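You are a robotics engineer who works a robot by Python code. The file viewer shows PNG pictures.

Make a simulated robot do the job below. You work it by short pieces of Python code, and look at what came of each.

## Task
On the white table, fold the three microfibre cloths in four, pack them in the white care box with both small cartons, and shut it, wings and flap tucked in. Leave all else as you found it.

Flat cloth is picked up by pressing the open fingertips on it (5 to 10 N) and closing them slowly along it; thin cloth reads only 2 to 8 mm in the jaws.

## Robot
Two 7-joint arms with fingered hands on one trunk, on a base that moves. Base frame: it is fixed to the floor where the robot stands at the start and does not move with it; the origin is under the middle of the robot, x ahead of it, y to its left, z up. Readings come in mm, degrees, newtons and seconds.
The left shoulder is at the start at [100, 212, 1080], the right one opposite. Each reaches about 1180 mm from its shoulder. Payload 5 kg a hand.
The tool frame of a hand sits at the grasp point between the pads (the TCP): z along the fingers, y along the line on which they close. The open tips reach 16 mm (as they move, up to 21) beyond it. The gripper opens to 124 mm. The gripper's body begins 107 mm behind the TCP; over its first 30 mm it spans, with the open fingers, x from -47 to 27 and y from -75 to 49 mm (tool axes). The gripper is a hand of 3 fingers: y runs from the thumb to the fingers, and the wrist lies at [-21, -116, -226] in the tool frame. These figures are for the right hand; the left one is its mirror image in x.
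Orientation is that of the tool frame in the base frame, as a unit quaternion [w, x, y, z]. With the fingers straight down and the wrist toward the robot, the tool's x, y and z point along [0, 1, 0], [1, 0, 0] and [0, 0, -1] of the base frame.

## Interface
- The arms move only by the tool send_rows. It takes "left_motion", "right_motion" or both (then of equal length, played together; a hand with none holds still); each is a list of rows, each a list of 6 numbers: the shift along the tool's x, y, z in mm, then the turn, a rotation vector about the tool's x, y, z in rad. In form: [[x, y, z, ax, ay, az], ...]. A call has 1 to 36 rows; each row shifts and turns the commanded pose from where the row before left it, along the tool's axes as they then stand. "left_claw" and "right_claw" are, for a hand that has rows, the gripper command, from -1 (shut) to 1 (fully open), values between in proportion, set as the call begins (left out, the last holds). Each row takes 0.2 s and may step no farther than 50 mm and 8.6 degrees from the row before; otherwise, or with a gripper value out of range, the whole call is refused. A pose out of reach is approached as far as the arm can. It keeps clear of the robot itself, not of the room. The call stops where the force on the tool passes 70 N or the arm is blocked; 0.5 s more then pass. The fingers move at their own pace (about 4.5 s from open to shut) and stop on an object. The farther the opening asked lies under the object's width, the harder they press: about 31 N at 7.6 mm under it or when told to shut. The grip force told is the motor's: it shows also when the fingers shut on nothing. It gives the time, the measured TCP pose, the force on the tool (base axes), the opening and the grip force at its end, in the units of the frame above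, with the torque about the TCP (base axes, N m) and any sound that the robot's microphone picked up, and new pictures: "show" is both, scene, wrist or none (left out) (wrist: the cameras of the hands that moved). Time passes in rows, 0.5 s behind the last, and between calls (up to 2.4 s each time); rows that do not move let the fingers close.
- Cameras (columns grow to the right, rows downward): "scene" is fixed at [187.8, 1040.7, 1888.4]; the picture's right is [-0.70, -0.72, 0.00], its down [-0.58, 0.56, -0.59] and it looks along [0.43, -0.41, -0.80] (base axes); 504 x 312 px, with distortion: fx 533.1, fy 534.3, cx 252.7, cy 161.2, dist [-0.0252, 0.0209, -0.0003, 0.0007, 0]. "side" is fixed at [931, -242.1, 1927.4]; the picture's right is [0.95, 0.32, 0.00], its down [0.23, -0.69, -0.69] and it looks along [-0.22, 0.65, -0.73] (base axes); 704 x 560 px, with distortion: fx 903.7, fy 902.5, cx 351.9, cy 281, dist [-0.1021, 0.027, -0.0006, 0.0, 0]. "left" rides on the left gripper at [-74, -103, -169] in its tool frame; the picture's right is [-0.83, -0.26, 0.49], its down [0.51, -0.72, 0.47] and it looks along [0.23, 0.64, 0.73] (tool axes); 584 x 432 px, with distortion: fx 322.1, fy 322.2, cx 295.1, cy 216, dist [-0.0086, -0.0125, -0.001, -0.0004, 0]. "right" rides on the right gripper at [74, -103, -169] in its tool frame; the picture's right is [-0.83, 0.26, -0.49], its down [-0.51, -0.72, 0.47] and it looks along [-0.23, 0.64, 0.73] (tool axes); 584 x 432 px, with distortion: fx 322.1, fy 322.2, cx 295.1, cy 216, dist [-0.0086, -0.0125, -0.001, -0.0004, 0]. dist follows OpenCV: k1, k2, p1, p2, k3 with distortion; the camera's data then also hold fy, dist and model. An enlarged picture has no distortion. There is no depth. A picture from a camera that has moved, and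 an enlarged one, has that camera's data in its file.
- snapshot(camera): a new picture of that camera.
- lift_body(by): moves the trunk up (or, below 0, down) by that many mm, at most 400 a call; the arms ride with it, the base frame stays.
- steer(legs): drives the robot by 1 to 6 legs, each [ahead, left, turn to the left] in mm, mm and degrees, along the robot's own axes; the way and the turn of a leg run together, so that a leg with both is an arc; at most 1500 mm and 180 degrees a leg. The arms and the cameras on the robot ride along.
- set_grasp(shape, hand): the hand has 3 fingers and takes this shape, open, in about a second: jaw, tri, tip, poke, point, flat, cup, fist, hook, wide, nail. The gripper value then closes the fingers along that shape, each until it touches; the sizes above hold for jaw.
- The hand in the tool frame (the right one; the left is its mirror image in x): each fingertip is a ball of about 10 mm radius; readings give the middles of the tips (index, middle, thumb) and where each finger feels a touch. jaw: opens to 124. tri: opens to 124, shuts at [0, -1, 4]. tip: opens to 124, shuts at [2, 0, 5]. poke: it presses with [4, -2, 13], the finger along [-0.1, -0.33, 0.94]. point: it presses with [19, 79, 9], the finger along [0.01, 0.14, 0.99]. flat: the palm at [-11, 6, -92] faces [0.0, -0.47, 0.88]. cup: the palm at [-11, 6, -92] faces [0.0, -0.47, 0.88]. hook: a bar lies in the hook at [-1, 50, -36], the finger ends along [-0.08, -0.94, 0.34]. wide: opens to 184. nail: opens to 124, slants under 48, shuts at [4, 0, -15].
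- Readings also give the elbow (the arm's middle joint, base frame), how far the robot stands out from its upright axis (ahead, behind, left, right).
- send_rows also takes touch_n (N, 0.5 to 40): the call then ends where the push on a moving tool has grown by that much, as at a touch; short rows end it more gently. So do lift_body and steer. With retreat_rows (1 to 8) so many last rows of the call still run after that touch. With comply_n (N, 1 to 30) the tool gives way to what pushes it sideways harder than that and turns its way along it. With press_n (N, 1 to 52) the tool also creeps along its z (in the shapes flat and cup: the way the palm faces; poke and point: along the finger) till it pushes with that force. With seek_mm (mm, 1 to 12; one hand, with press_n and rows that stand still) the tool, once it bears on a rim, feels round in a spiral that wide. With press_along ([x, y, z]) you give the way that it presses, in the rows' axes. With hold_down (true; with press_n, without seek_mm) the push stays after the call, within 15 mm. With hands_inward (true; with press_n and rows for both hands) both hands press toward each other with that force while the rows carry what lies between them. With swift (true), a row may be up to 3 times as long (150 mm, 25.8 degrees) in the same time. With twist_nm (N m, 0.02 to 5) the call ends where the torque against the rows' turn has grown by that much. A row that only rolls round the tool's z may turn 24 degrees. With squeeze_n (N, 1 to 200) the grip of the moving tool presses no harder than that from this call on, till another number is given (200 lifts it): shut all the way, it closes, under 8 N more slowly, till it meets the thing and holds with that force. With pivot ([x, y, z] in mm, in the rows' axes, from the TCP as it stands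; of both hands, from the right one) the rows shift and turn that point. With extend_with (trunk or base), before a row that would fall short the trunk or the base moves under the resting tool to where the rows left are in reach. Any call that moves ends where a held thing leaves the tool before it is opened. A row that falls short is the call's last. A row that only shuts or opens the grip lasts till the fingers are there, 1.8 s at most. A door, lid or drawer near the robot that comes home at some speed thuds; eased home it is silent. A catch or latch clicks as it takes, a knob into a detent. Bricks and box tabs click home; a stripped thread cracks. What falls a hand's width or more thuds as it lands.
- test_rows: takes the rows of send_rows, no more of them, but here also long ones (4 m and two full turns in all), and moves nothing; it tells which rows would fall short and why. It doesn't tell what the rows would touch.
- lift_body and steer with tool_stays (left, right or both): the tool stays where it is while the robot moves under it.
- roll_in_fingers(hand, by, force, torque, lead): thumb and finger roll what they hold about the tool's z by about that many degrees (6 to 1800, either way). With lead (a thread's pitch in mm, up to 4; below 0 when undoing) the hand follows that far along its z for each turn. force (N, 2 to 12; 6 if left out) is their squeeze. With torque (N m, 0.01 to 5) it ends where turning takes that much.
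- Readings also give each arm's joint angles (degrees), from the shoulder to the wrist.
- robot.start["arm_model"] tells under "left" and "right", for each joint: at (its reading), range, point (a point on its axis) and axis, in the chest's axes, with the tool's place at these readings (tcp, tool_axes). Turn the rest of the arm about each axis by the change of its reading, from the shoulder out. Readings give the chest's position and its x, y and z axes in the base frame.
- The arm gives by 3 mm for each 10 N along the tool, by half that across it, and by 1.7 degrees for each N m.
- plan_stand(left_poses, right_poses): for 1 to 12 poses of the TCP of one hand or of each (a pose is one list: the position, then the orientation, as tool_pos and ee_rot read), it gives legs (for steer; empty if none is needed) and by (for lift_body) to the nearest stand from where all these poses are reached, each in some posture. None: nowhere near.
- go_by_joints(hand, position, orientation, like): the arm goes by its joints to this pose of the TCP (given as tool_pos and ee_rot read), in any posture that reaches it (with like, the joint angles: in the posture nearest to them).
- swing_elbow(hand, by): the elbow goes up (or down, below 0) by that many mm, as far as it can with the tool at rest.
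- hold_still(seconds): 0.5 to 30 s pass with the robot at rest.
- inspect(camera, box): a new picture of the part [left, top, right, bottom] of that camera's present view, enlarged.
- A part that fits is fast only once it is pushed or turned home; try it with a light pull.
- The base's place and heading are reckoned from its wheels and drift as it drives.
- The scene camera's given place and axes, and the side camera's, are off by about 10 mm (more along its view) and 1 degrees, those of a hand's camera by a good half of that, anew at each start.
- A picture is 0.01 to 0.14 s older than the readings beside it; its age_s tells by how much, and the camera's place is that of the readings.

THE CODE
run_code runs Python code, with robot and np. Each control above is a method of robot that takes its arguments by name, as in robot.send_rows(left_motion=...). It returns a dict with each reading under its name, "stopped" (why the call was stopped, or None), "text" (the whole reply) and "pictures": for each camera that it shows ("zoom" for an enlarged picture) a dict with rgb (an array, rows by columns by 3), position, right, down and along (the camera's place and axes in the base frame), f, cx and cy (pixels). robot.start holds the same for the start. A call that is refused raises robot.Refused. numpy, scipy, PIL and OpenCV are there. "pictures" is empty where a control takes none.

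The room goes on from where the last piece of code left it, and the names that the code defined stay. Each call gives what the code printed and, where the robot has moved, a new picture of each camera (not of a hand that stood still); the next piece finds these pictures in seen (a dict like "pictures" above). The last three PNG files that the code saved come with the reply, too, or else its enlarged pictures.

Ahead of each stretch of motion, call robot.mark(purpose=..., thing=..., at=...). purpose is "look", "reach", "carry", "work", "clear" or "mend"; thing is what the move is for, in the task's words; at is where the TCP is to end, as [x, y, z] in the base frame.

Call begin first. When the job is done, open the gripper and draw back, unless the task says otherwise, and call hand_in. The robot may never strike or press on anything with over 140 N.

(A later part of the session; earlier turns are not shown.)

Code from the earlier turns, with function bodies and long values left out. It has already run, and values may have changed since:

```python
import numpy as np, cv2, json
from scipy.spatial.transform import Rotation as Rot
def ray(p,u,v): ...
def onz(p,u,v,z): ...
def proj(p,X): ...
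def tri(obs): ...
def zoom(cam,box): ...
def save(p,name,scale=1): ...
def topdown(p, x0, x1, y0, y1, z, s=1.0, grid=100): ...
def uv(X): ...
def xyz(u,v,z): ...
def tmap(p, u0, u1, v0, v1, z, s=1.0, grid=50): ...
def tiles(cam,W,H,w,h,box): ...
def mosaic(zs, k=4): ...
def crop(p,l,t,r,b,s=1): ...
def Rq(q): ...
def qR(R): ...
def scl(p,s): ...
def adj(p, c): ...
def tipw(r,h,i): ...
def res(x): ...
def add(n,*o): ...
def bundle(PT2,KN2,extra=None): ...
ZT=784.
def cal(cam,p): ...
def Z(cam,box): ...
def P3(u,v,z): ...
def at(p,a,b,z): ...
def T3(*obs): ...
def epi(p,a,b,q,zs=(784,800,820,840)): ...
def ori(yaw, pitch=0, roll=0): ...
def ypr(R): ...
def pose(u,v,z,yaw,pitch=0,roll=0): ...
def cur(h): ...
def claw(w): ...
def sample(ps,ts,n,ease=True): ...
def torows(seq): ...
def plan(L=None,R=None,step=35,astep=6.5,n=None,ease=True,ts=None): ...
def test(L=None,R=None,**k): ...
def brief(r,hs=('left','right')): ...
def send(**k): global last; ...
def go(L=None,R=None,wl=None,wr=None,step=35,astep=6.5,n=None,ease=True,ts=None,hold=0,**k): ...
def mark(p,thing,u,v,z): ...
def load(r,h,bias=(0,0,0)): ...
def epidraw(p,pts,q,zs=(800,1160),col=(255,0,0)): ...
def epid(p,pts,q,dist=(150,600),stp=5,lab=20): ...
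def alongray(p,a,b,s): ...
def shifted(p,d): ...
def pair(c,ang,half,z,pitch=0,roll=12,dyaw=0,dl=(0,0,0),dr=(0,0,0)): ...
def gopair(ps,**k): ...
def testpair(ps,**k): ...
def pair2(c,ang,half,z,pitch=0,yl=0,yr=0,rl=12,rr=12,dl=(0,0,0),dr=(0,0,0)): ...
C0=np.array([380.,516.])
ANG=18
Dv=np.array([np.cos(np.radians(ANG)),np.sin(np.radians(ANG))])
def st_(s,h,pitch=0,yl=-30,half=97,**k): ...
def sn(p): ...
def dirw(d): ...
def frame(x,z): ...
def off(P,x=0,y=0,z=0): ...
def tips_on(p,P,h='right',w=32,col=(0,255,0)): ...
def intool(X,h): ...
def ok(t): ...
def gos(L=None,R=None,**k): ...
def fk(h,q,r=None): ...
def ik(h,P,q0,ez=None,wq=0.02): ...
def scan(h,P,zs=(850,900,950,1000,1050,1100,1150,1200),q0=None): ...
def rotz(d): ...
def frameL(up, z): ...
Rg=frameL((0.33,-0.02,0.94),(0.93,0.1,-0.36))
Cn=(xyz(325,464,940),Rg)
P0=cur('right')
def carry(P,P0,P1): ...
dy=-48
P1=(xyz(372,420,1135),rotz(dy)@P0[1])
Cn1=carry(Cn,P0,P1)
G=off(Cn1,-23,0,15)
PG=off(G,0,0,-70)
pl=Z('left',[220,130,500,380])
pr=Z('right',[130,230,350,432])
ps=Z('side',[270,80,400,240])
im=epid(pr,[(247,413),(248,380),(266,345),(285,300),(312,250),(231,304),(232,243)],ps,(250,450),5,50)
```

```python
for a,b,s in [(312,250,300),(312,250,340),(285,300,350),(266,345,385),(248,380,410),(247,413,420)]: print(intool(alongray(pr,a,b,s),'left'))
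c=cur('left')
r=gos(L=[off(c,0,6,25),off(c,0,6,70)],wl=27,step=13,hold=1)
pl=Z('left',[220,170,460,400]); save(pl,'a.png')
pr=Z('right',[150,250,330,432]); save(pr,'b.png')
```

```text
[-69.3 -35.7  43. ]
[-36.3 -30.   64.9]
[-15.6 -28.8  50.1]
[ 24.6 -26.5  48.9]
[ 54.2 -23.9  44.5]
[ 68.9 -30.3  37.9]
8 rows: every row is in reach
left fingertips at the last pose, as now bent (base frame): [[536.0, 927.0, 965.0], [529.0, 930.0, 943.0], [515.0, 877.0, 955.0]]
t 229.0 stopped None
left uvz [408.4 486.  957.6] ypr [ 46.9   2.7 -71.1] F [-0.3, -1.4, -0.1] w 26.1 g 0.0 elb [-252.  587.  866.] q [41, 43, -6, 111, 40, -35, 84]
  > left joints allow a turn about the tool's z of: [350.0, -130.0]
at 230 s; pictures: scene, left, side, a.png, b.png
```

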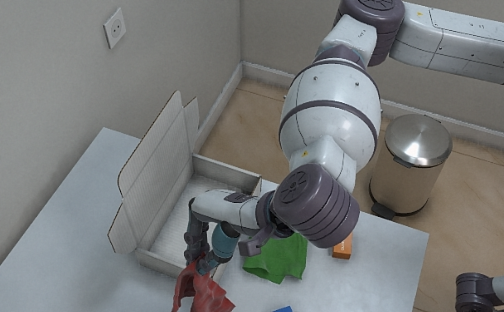

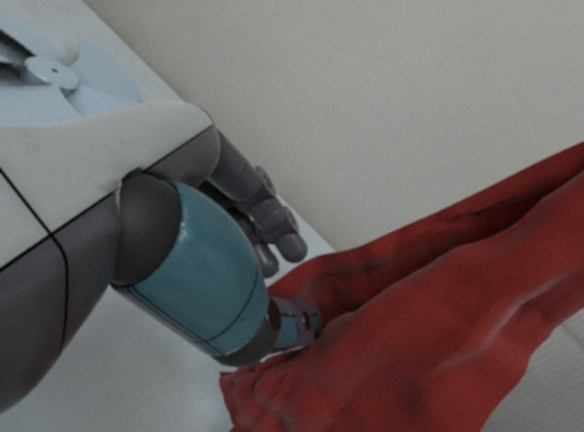

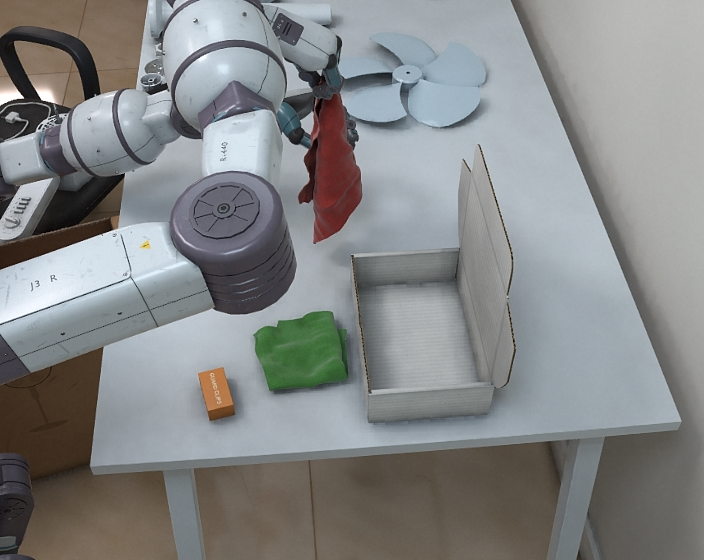

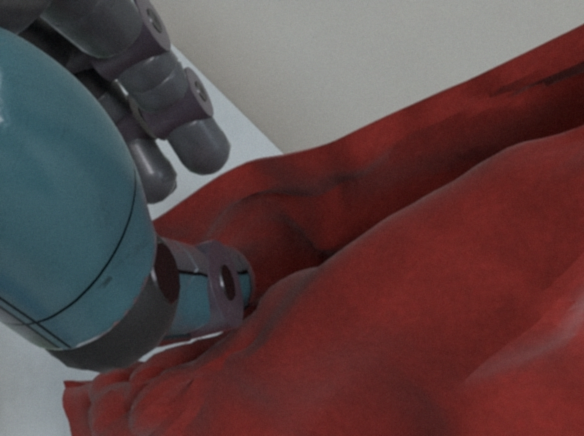

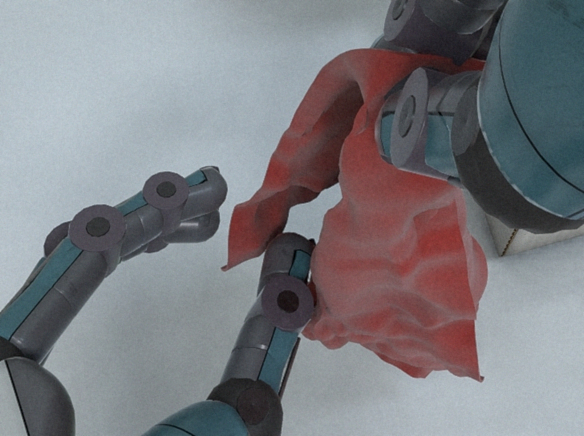

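```python
for nm,(a,b,z) in {'corner':(221,270,940),'side2':(232,207,983),'side1':(228,245,962)}.items():
    X=at(pr,a,b,z);print(nm,X,intool(X,'left'))
save(tips_on(pr,cur('left'),'left',26),'b.png')
X,e=T3((pr,232,207),(pl,250,160));print(X,e,intool(X,'left'))
print(epid.__name__)
save(epid(pl,[(155,222),(200,190),(250,160)],pr,(170,260),5,10),'a.png',1.5)
```

```text
corner [398.3 496.5 940. ] [21.4 -0.1 -8.1]
side2 [409.2 485.5 983. ] [-24.3   1.3  -7.4]
side1 [401.1 490.5 962. ] [-1.5 -1.6 -9.5]
[407.  485.3 988.8] [0.2, 0.2] [-29.3  -0.1 -10.7]
epid
at 230 s; pictures: b.png, a.png
```

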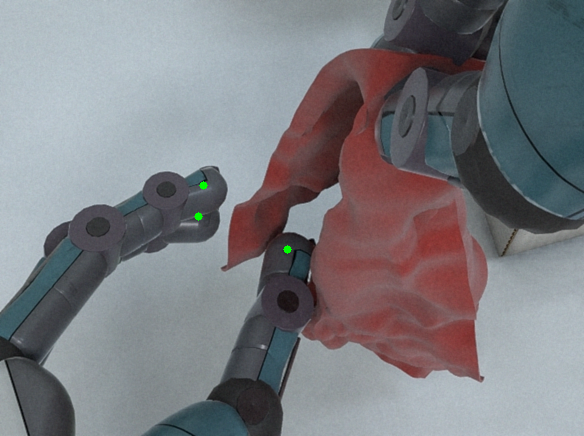

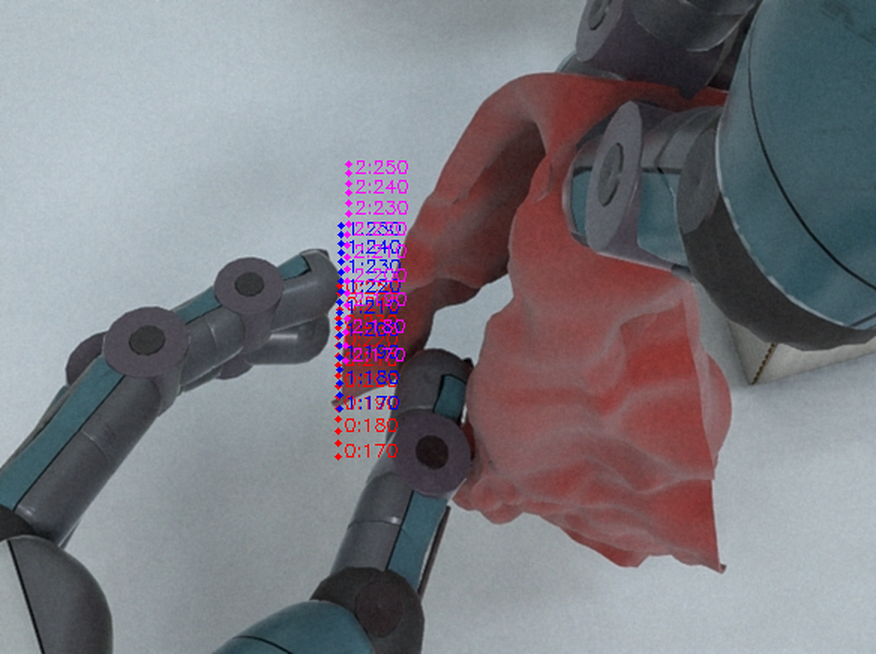

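```python
r=send(left_motion=[[0,0,2,0,0,0]]*2+[[0]*6]*3,left_claw=-1)
pl=Z('left',[220,170,460,400]); save(pl,'a.png')
pr=Z('right',[150,250,330,432]); save(pr,'b.png')
```

```text
t 231.4 stopped None
left uvz [410.8 483.5 956. ] ypr [ 46.9   2.7 -71.1] F [-0.6, -1.4, 0.0] w 0.0 g 22.1 elb [-249.  585.  864.] q [41, 43, -6, 111, 39, -35, 84]
  > left_mean force: [-0.48, -1.33, -0.16]
  > right_mean force: [0.26, -0.15, 0.29]
  > left joints allow a turn about the tool's z of: [360.0, -130.0]
at 232 s; pictures: scene, left, side, a.png, b.png
```

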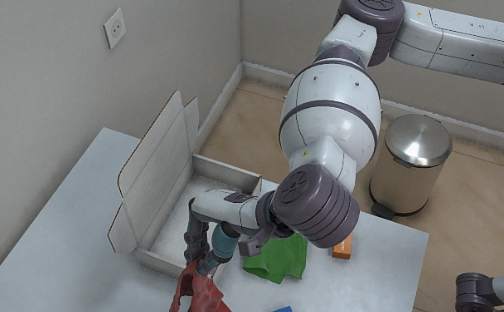

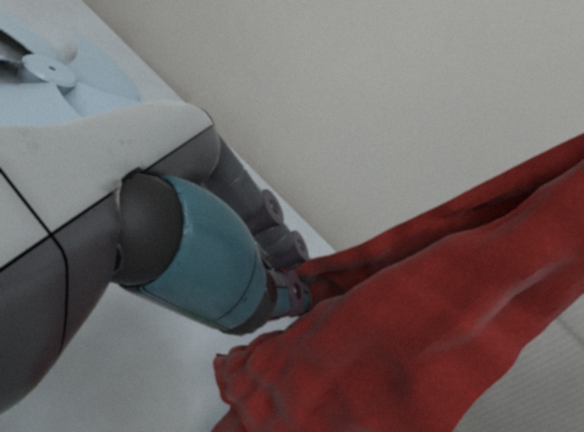

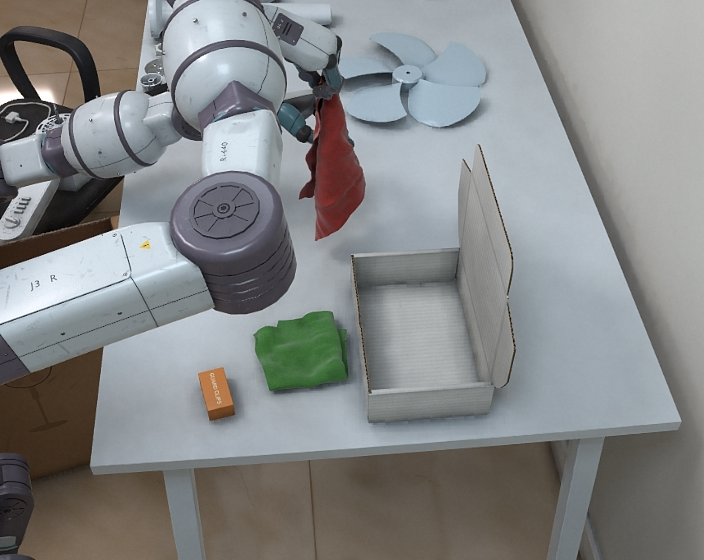

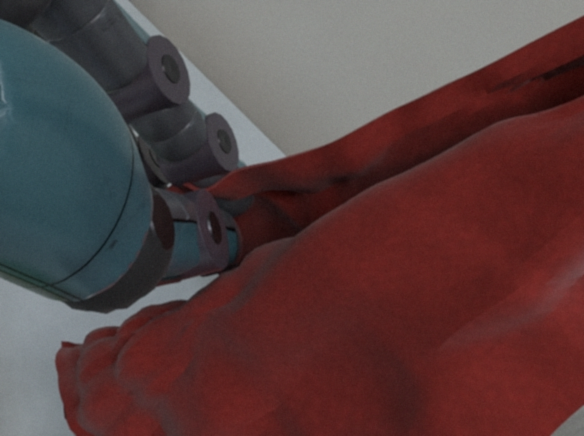

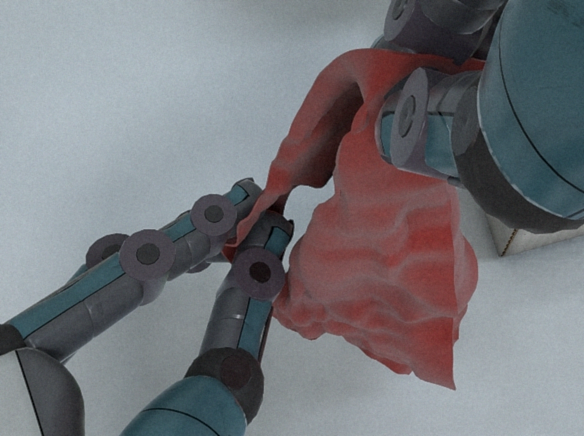

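```python
l3,r3=st_(0,272,0,0,97)
Rp=[pose(385,420,1130,-10,0,22),pose(400,422,1105,10,0,15),r3]
Lp=[pose(392,545,1000,38,0,-52),pose(362,595,1055,24,0,-26),l3]
rows,seqs=plan(Lp,Rp,step=22,astep=5.5)
print([round(np.linalg.norm(a[0]-b[0])) for a,b in zip(seqs['left'],seqs['right'])])
mark('work','red cloth',380,516,1056)
r=gos(Lp,Rp,step=22,astep=5.5,hold=4)
pl=cal('left',robot.snapshot(camera='left')['pictures']['left']); save(pl,'b.png',1.6)
pr=cal('right',robot.snapshot(camera='right')['pictures']['right']); save(pr,'c.png',1.6)
```

```text
[193, 192, 190, 187, 184, 182, 180, 178, 177, 177, 179, 183, 186, 189, 192, 193, 194]
16 rows: every row is in reach
left fingertips at the last pose, as now bent (base frame): [[427.0, 987.0, 1054.0], [409.0, 1005.0, 1048.0], [410.0, 985.0, 1053.0]]
right fingertips at the last pose, as now bent (base frame): [[544.0, 858.0, 1054.0], [556.0, 838.0, 1050.0], [540.0, 841.0, 1053.0]]
t 236.4 stopped None
left uvz [ 349.5  607.6 1056.6] ypr [ 17.9  -0.  -11.7] F [-0.1, -0.8, -0.1] w 0.0 g 30.9 elb [-175.  700. 1082.] q [80, 63, -29, 101, 66, -80, 35]
right uvz [ 410.2  423.  1057. ] ypr [17.8  0.1 11.9] F [0.7, -0.2, 0.1] w 0.0 g 31.2 elb [ 268. -115. 1235.] q [123, 9, -86, 86, 61, -73, 78]
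  > left_mean force: [-0.12, -0.82, -0.14]
  > right_mean force: [0.62, -0.22, -0.01]
  > left joints allow a turn about the tool's z of: [180.0, -160.0]
  > right joints allow a turn about the tool's z of: [110.0, -140.0]
at 237 s; pictures: scene, right, left, side, b.png, c.png
```

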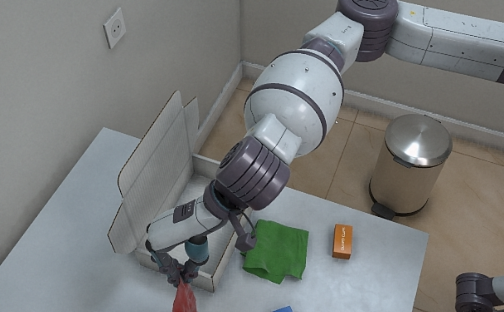

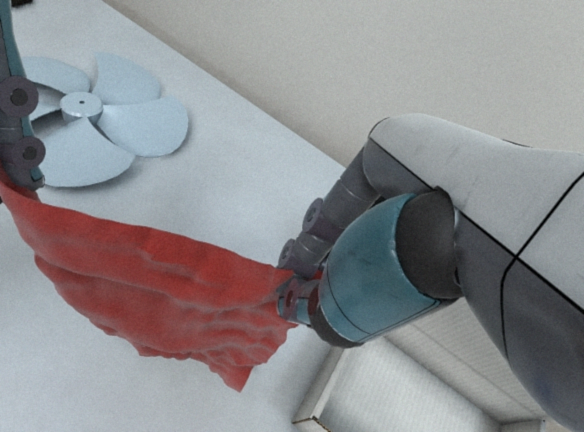

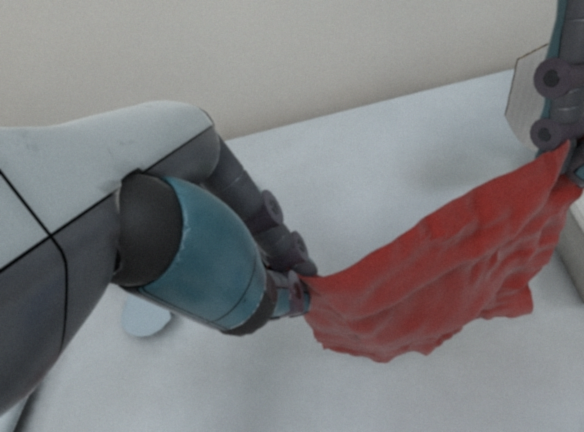

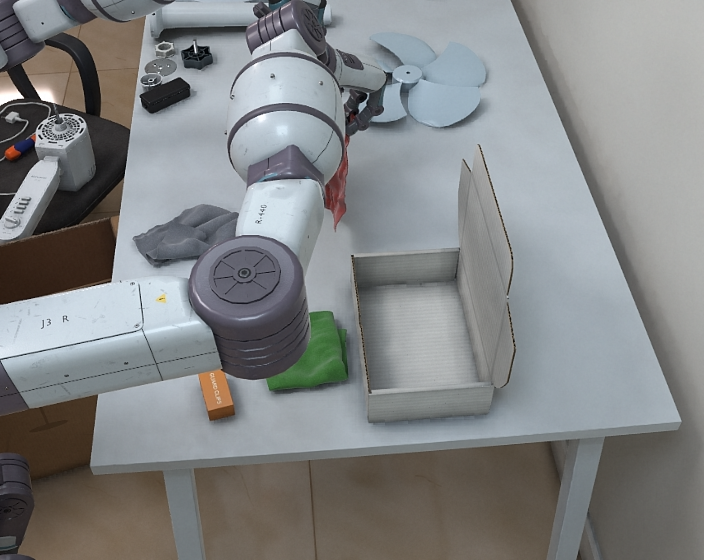

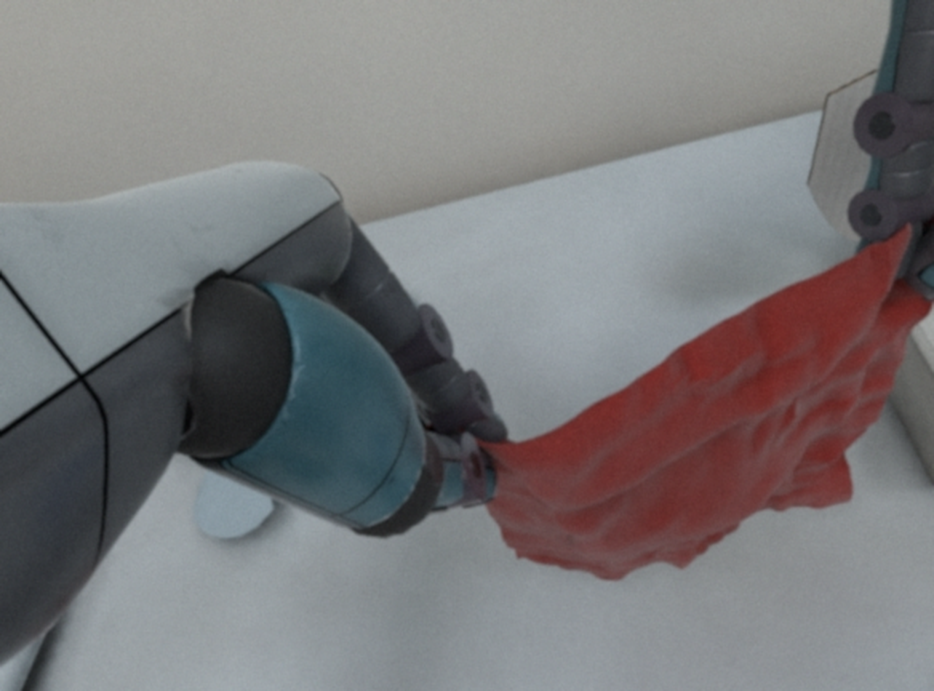

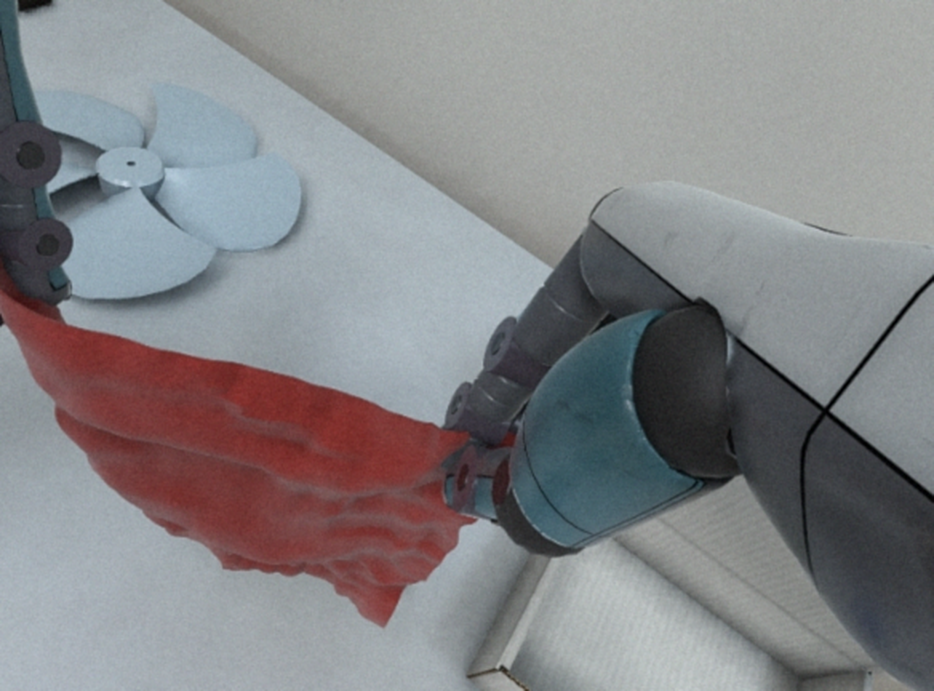

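```python
pl=Z('left',[290,180,560,380]); save(pl,'a.png',1.5)
pr=Z('right',[20,200,310,410]); save(pr,'b.png',1.5)
ps=Z('side',[290,120,390,240]); save(ps,'c.png')
```

```text
at 237 s; pictures: a.png, b.png, c.png
```

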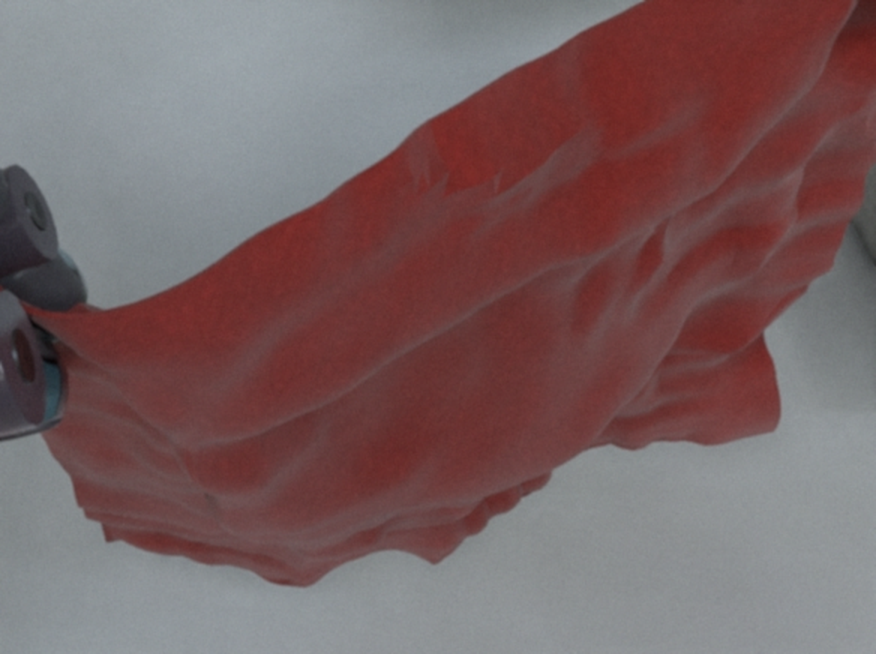

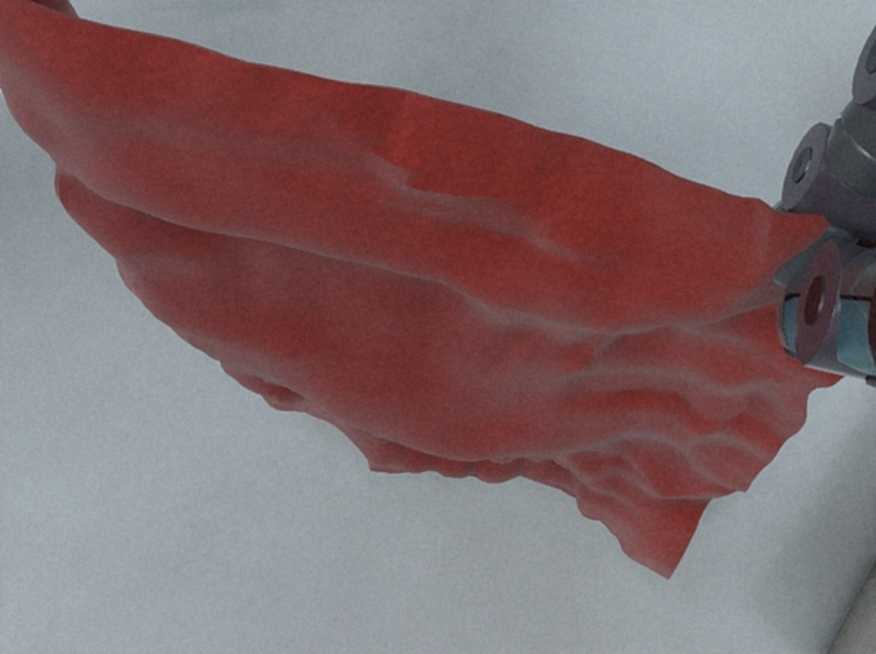

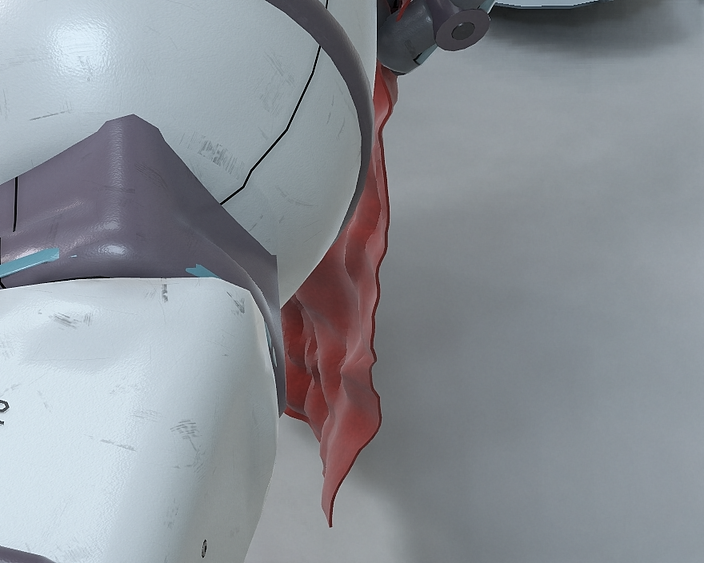

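```python
l15=scl(pl,1.5);r15=scl(pr,1.5)
X,e=T3((l15,777,430),(r15,668,578),(ps,331,527));print('right bottom',X,e,sn(X))
for a in [((l15,437,563),(r15,371,470)),((l15,305,586),(r15,275,408)),((l15,107,542),(r15,222,366)),((l15,832,268),(r15,747,491))]:
    X,e=T3(*a);print(X,e,sn(X))
save(epid(l15,[(107,542),(305,586),(437,563),(80,505),(548,484)],r15,(300,520),10,50),'a.png')
```

```text
right bottom [390.3 407.  831.9] [2.8, 3.2, 0.5] [ -23.9 -106.8]
[358.  522.1 809.7] [2.2, 2.2] [-19.1  12.6]
[354.5 570.6 797.4] [2.0, 2.0] [-7.4 59.8]
[378.7 650.9 712.5] [25.2, 25.2] [ 40.5 128.7]
[407.9 405.5 913.8] [3.3, 3.3] [  -7.6 -113.7]
at 237 s; pictures: a.png
```

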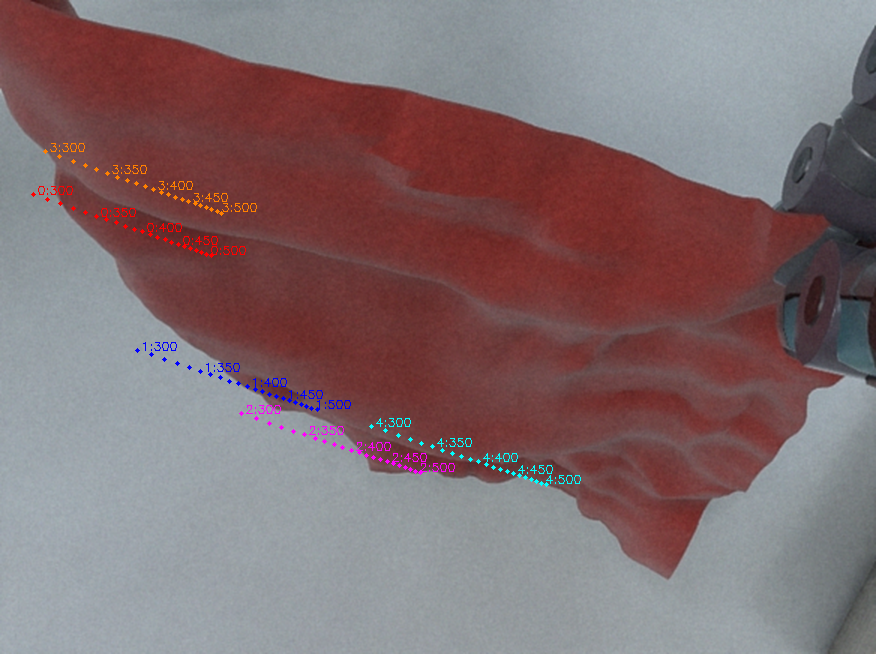

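```python
for s in (315,350,380,400,420,440):
    X=alongray(l15,107,542,s);print(s,X,sn(X))
for s in (380,400,420,440):
    X=alongray(l15,305,586,s);print(s,X,sn(X))
X=T3((l15,437,563),(r15,371,470))
save(epid(l15,[(107,542),(305,586),(437,563)],cal('side',robot.snapshot(camera='side')['pictures']['side']),(300,480),10,50),'a.png',1.5)
pz=Z('left',[290,310,400,380]);save(pz,'b.png',1.5)
```

```text
315 [341.1 614.9 935.8] [ -6.4 106. ]
350 [349.5 623.  902.8] [  4.  111.2]
380 [356.6 630.  874.5] [ 13.  115.6]
400 [361.4 634.6 855.6] [ 18.9 118.6]
420 [366.1 639.3 836.8] [ 24.9 121.6]
440 [370.9 644.  817.9] [ 30.9 124.5]
380 [343.1 566.9 861.6] [-19.3  59.8]
400 [347.2 568.3 842. ] [-15.1  59.8]
420 [351.2 569.6 822.5] [-10.8  59.9]
440 [355.3 570.9 803. ] [-6.5 59.9]
at 237 s; pictures: a.png, b.png
```

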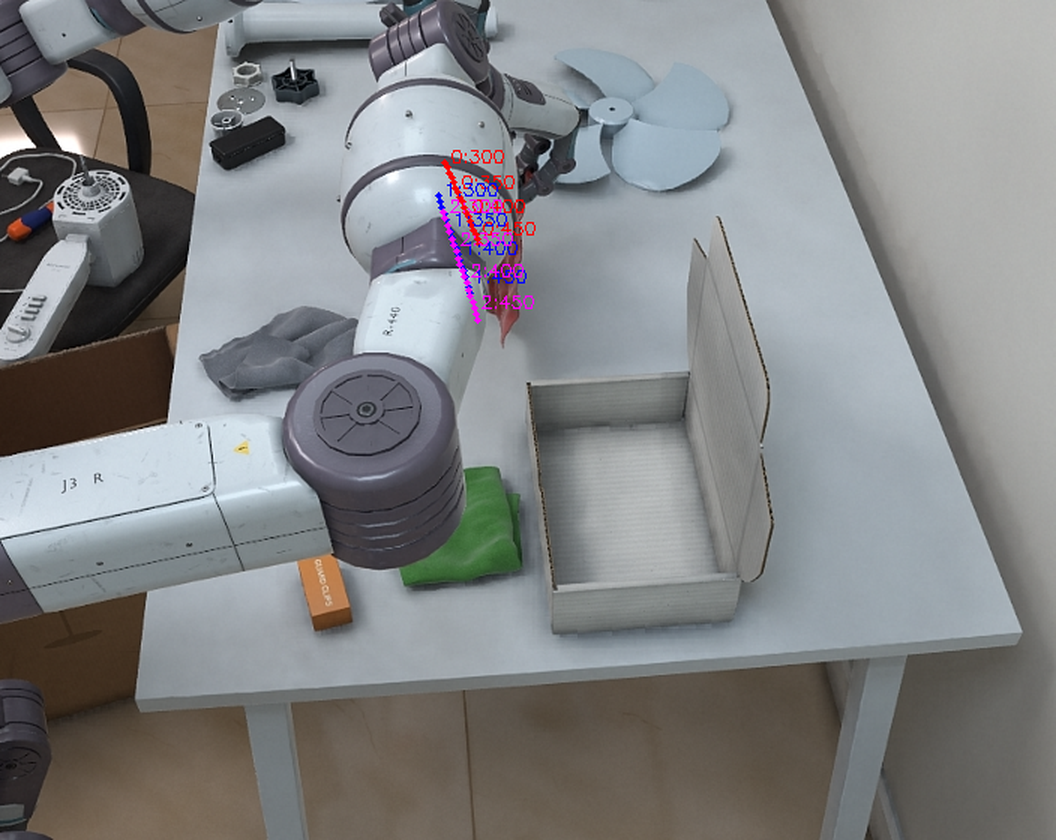

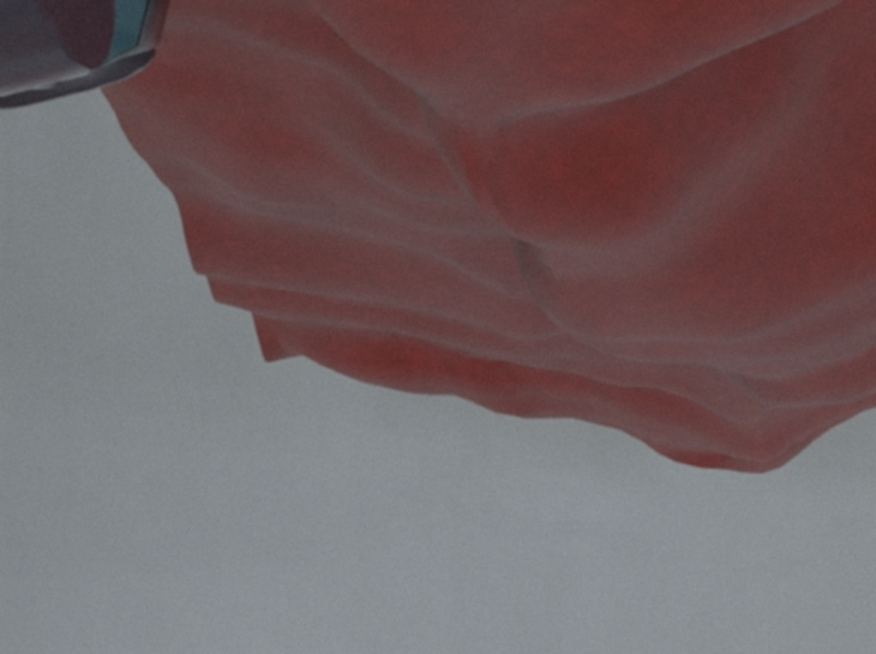

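```python
path=[st_(35,243,0,6),st_(80,212,0,6),st_(130,172,0,4),st_(175,135,0,0)]
mark('work','red cloth',546,570,919)
t=testpair(path,step=18)
if ok(t): r=gopair(path,step=18,hold=1)
pl=cal('left',robot.snapshot(camera='left')['pictures']['left']); save(pl,'b.png',1.6)
pr=cal('right',robot.snapshot(camera='right')['pictures']['right']); save(pr,'c.png',1.6)
```

```text
17 rows: every row is in reach
left fingertips at the last pose, as now bent (base frame): [[558.0, 1105.0, 916.0], [539.0, 1123.0, 911.0], [541.0, 1103.0, 915.0]]
right fingertips at the last pose, as now bent (base frame): [[672.0, 975.0, 915.0], [686.0, 956.0, 911.0], [670.0, 959.0, 915.0]]
t 240.3 stopped None
left uvz [517.2 662.7 918.9] ypr [ 18.4  -0.1 -12.1] F [-0.5, -0.7, -0.2] w 0.0 g 31.2 elb [ -42.  627. 1038.] q [87, 45, -37, 67, 58, -67, 18]
right uvz [575.9 478.3 917.4] ypr [18.3 -0.1 12. ] F [0.4, -0.3, 0.1] w 0.0 g 30.8 elb [ 235.   15. 1153.] q [113, -7, -86, 42, 63, -54, 52]
  > left joints allow a turn about the tool's z of: [60.0, -110.0]
  > right joints allow a turn about the tool's z of: [30.0, -50.0]
at 240 s; pictures: scene, right, left, side, b.png, c.png
```

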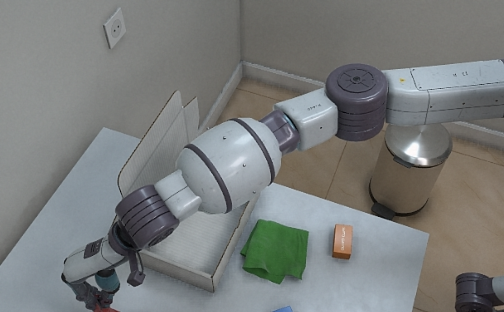

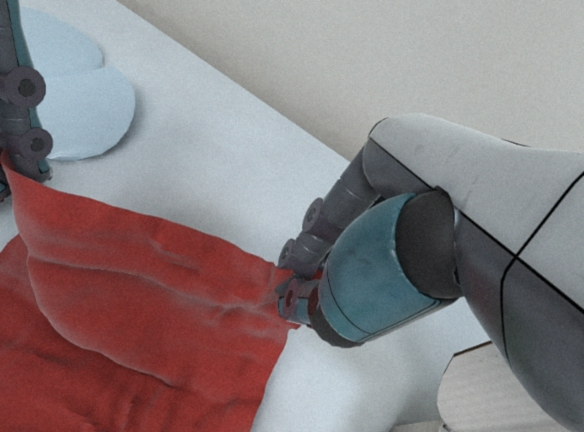

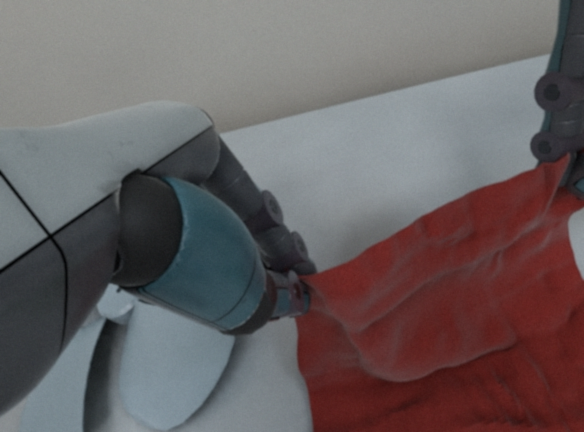

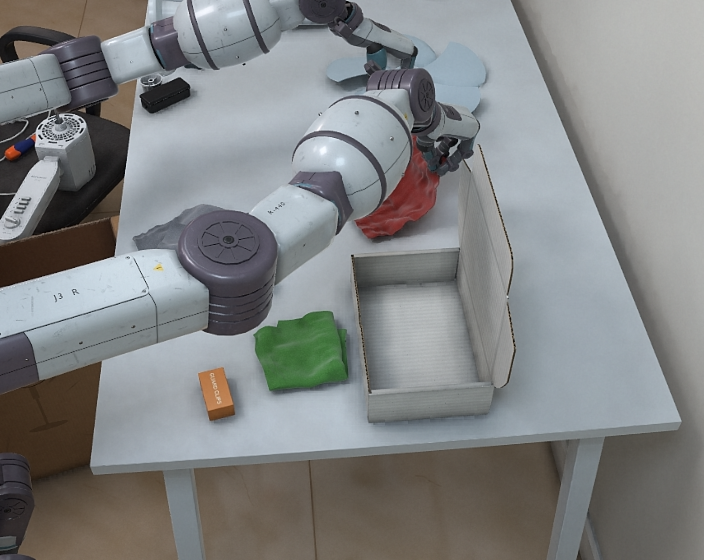

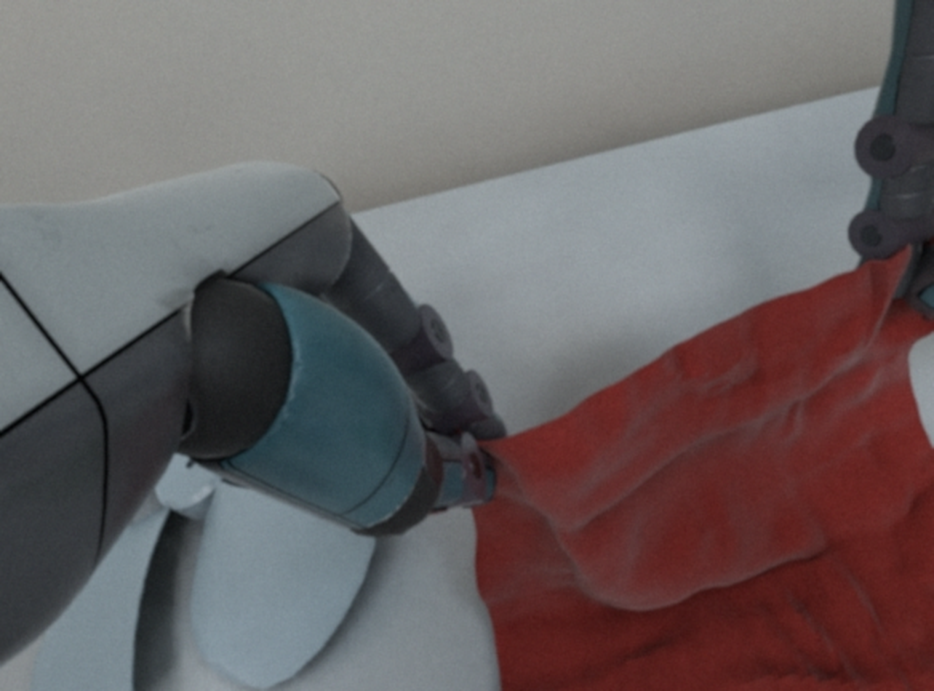

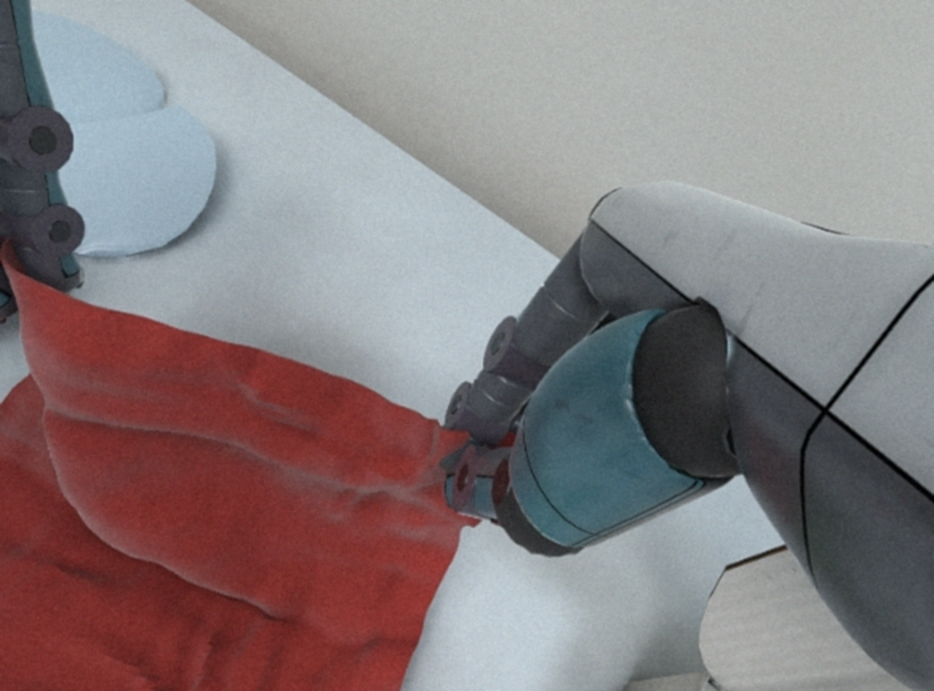

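```python
path=[st_(150,132,5,0),st_(110,116,12,0),st_(72,88,20,0)]
mark('work','red cloth',*(C0+25*Dv),810)
t=testpair(path,step=18)
if ok(t): r=gopair(path,step=18,hold=1)
pl=cal('left',robot.snapshot(camera='left')['pictures']['left']); save(pl,'b.png',1.6)
pr=cal('right',robot.snapshot(camera='right')['pictures']['right']); save(pr,'c.png',1.6)
ps=Z('side',[270,100,450,260]); save(ps,'a.png')
```

```text
9 rows: every row is in reach
left fingertips at the last pose, as now bent (base frame): [[481.0, 1037.0, 871.0], [464.0, 1056.0, 865.0], [465.0, 1036.0, 865.0]]
right fingertips at the last pose, as now bent (base frame): [[596.0, 906.0, 871.0], [611.0, 889.0, 867.0], [595.0, 891.0, 867.0]]
t 242.5 stopped None
left uvz [418.5 631.1 872. ] ypr [ 17.8  20.  -11.8] F [-0.4, -0.9, 0.1] w 0.0 g 30.5 elb [-216.  675.  994.] q [59, 59, -28, 97, 44, -42, 36]
right uvz [478.1 446.4 872.6] ypr [17.7 19.8 11.9] F [0.1, 0.6, 0.1] w 0.0 g 30.7 elb [ 260. -105. 1114.] q [110, 8, -97, 82, 23, -57, 93]
  > left joints allow a turn about the tool's z of: [180.0, -150.0]
  > right joints allow a turn about the tool's z of: [120.0, -150.0]
at 244 s; pictures: scene, right, left, side, b.png, c.png, a.png
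```

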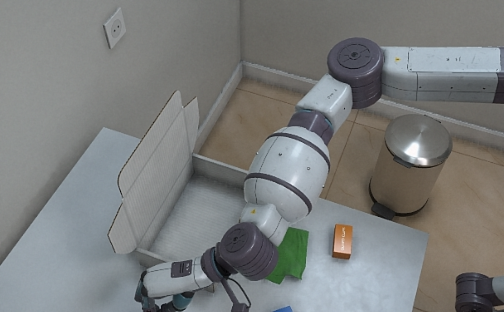

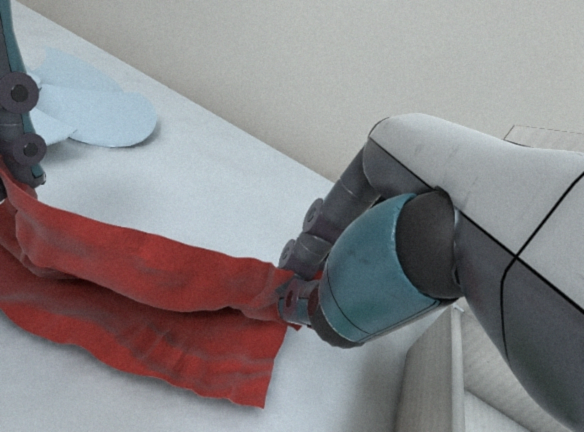

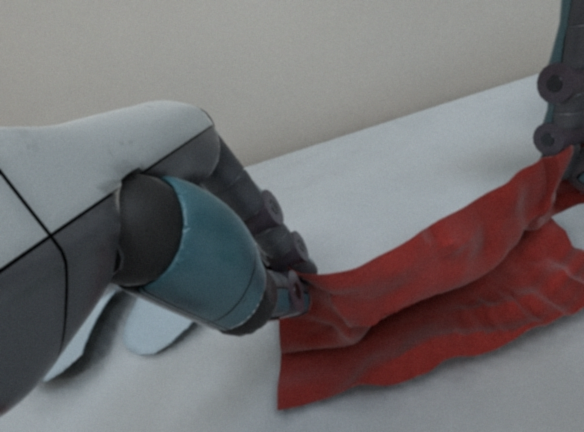

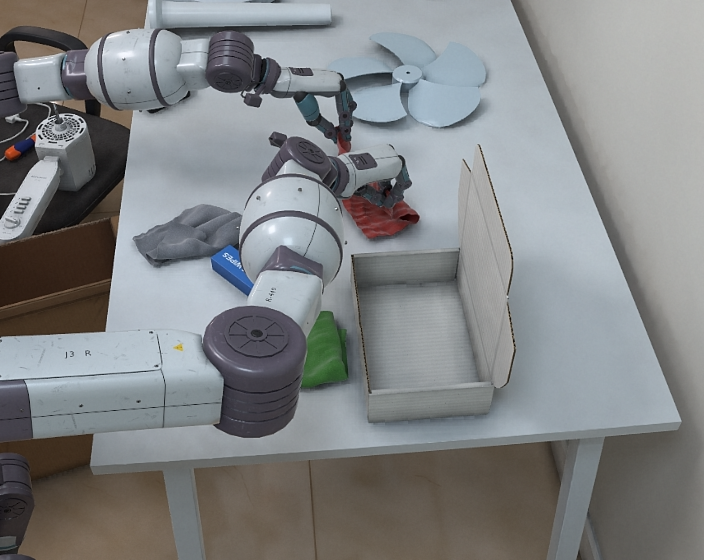

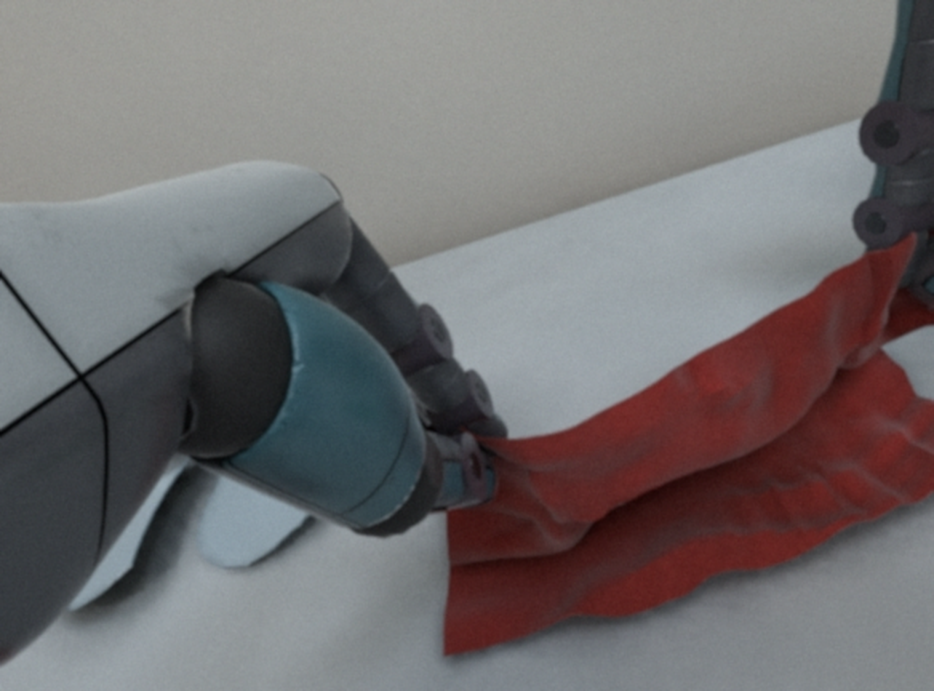

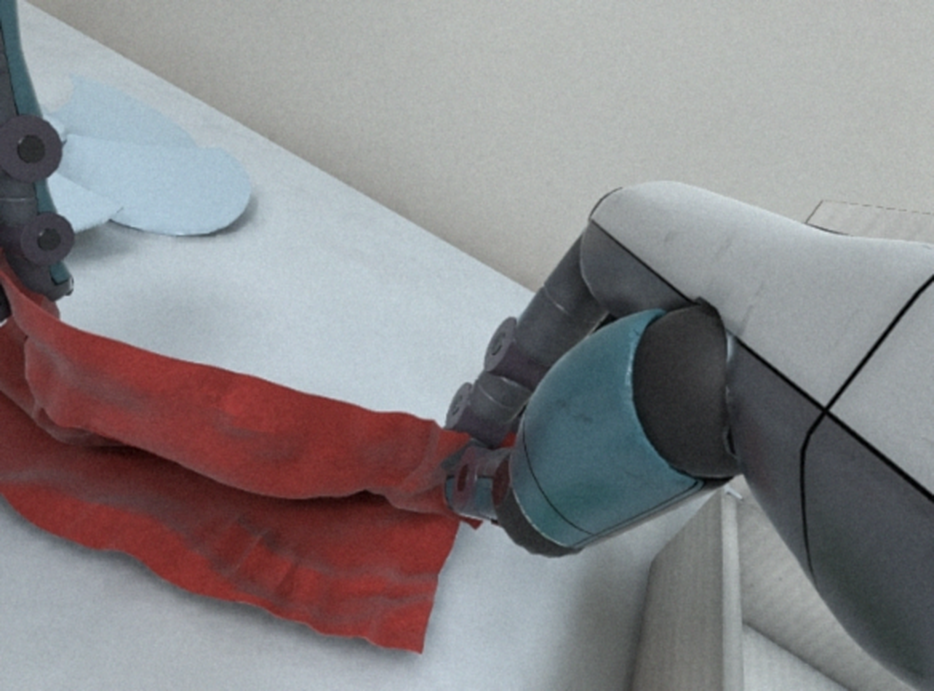

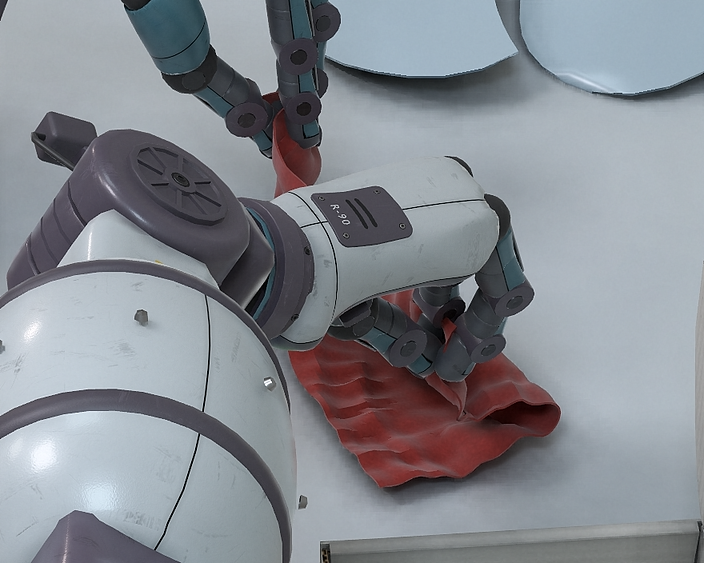

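```python
l16=scl(pl,1.6);r16=scl(pr,1.6)
for nm,(p,a,b,z) in {'L corner':(l16,444,656,782),'L edge':(l16,450,565,784),'L bottom mid':(l16,720,578,786),'L b2':(l16,930,500,786),'R corner':(r16,421,653,784),'R edge':(r16,458,525,790),'R b1':(r16,190,592,788),'R b2':(r16,45,532,788),'side corner':(ps,385,488,788),'side crease':(ps,560,415,795)}.items():
    X=at(p,a,b,z);print(nm,X,sn(X))
X,e=T3((r16,421,653),(ps,385,488));print(X,e,sn(X))
print(sn(uv(cur('left')[0])),sn(uv(cur('right')[0])))
```

```text
L corner [386.5 672.3 782. ] [ 54.5 146.6]
L edge [431.3 677.2 784. ] [ 98.6 137.5]
L bottom mid [410.9 548.8 786. ] [39.5 21.6]
L b2 [435.  464.2 786. ] [ 36.3 -66.3]
R corner [452.1 427.  784. ] [  41.1 -106.9]
R edge [517.5 443.3 790. ] [ 108.3 -111.7]
R b1 [413.3 516.9 788. ] [31.9 -9.5]
R b2 [397.2 575.8 788. ] [34.8 51.6]
side corner [453.2 431.8 788. ] [  43.6 -102.7]
side crease [548.8 471.1 795. ] [146.7 -94.9]
[451.  428.  789.9] [2.2, 2.2] [  40.3 -105.6]
[72.1 97.6] [ 71.7 -96.5]
at 244 s; pictures: none, as the robot has not moved
```

```python
def s2(s,h,pitch,n=19,dsl=9,half=98,yl=0):
    return pair2(C0+s*Dv+n*np.array([-Dv[1],Dv[0]]),ANG,half,ZT+h,pitch,yl,0,dl=(dsl,0,0))
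path=[s2(110,103,14,8,3),s2(150,112,8,15,6),s2(184,108,5)]
path2=[s2(150,106,10),s2(115,96,17),s2(88,74,25)]
t=testpair(path+path2,step=18)
if ok(t):
    r=gopair(path,step=18)
    ps=Z('side',[270,100,450,260]); save(ps,'d.png')
    r=gopair(path2,step=18,hold=1)
pl=cal('left',robot.snapshot(camera='left')['pictures']['left']); save(pl,'b.png',1.6)
pr=cal('right',robot.snapshot(camera='right')['pictures']['right']); save(pr,'c.png',1.6)
ps=Z('side',[270,100,450,260]); save(ps,'a.png')
```

```text
17 rows: every row is in reach
left fingertips at the last pose, as now bent (base frame): [[487.0, 1068.0, 857.0], [470.0, 1087.0, 852.0], [471.0, 1067.0, 850.0]]
right fingertips at the last pose, as now bent (base frame): [[596.0, 930.0, 857.0], [612.0, 913.0, 853.0], [596.0, 915.0, 852.0]]
t 246.1 stopped None
left uvz [527.6 686.1 892.4] ypr [ 17.9   5.4 -12.3] F [-0.1, -0.7, 0.1] w 0.0 g 31.2 elb [ -51.  625. 1023.] q [84, 45, -35, 64, 58, -58, 14]
right uvz [579.1 498.4 892.5] ypr [18.4  5.2 12.2] F [0.2, -0.4, 0.1] w 0.0 g 30.3 elb [ 229.   24. 1142.] q [112, -8, -91, 42, 58, -48, 58]
  > left joints allow a turn about the tool's z of: [60.0, -110.0]
  > right joints allow a turn about the tool's z of: [30.0, -40.0]
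t 248.9 stopped None
left uvz [435.9 658.1 857.9] ypr [ 18.1  24.8 -11.7] F [-0.4, -0.7, 0.6] w 0.0 g 31.1 elb [-214.  668.  980.] q [58, 58, -27, 92, 42, -35, 34]
right uvz [488.2 468.1 858. ] ypr [17.5 24.7 11.9] F [0.3, -0.3, 0.3] w 0.0 g 30.7 elb [ 255.  -82. 1103.] q [108, 5, -99, 78, 16, -56, 98]
  > left joints allow a turn about the tool's z of: [10.0, -120.0]
  > right joints allow a turn about the tool's z of: [110.0, -140.0]
at 249 s; pictures: scene, right, left, side, b.png, c.png, a.png
```

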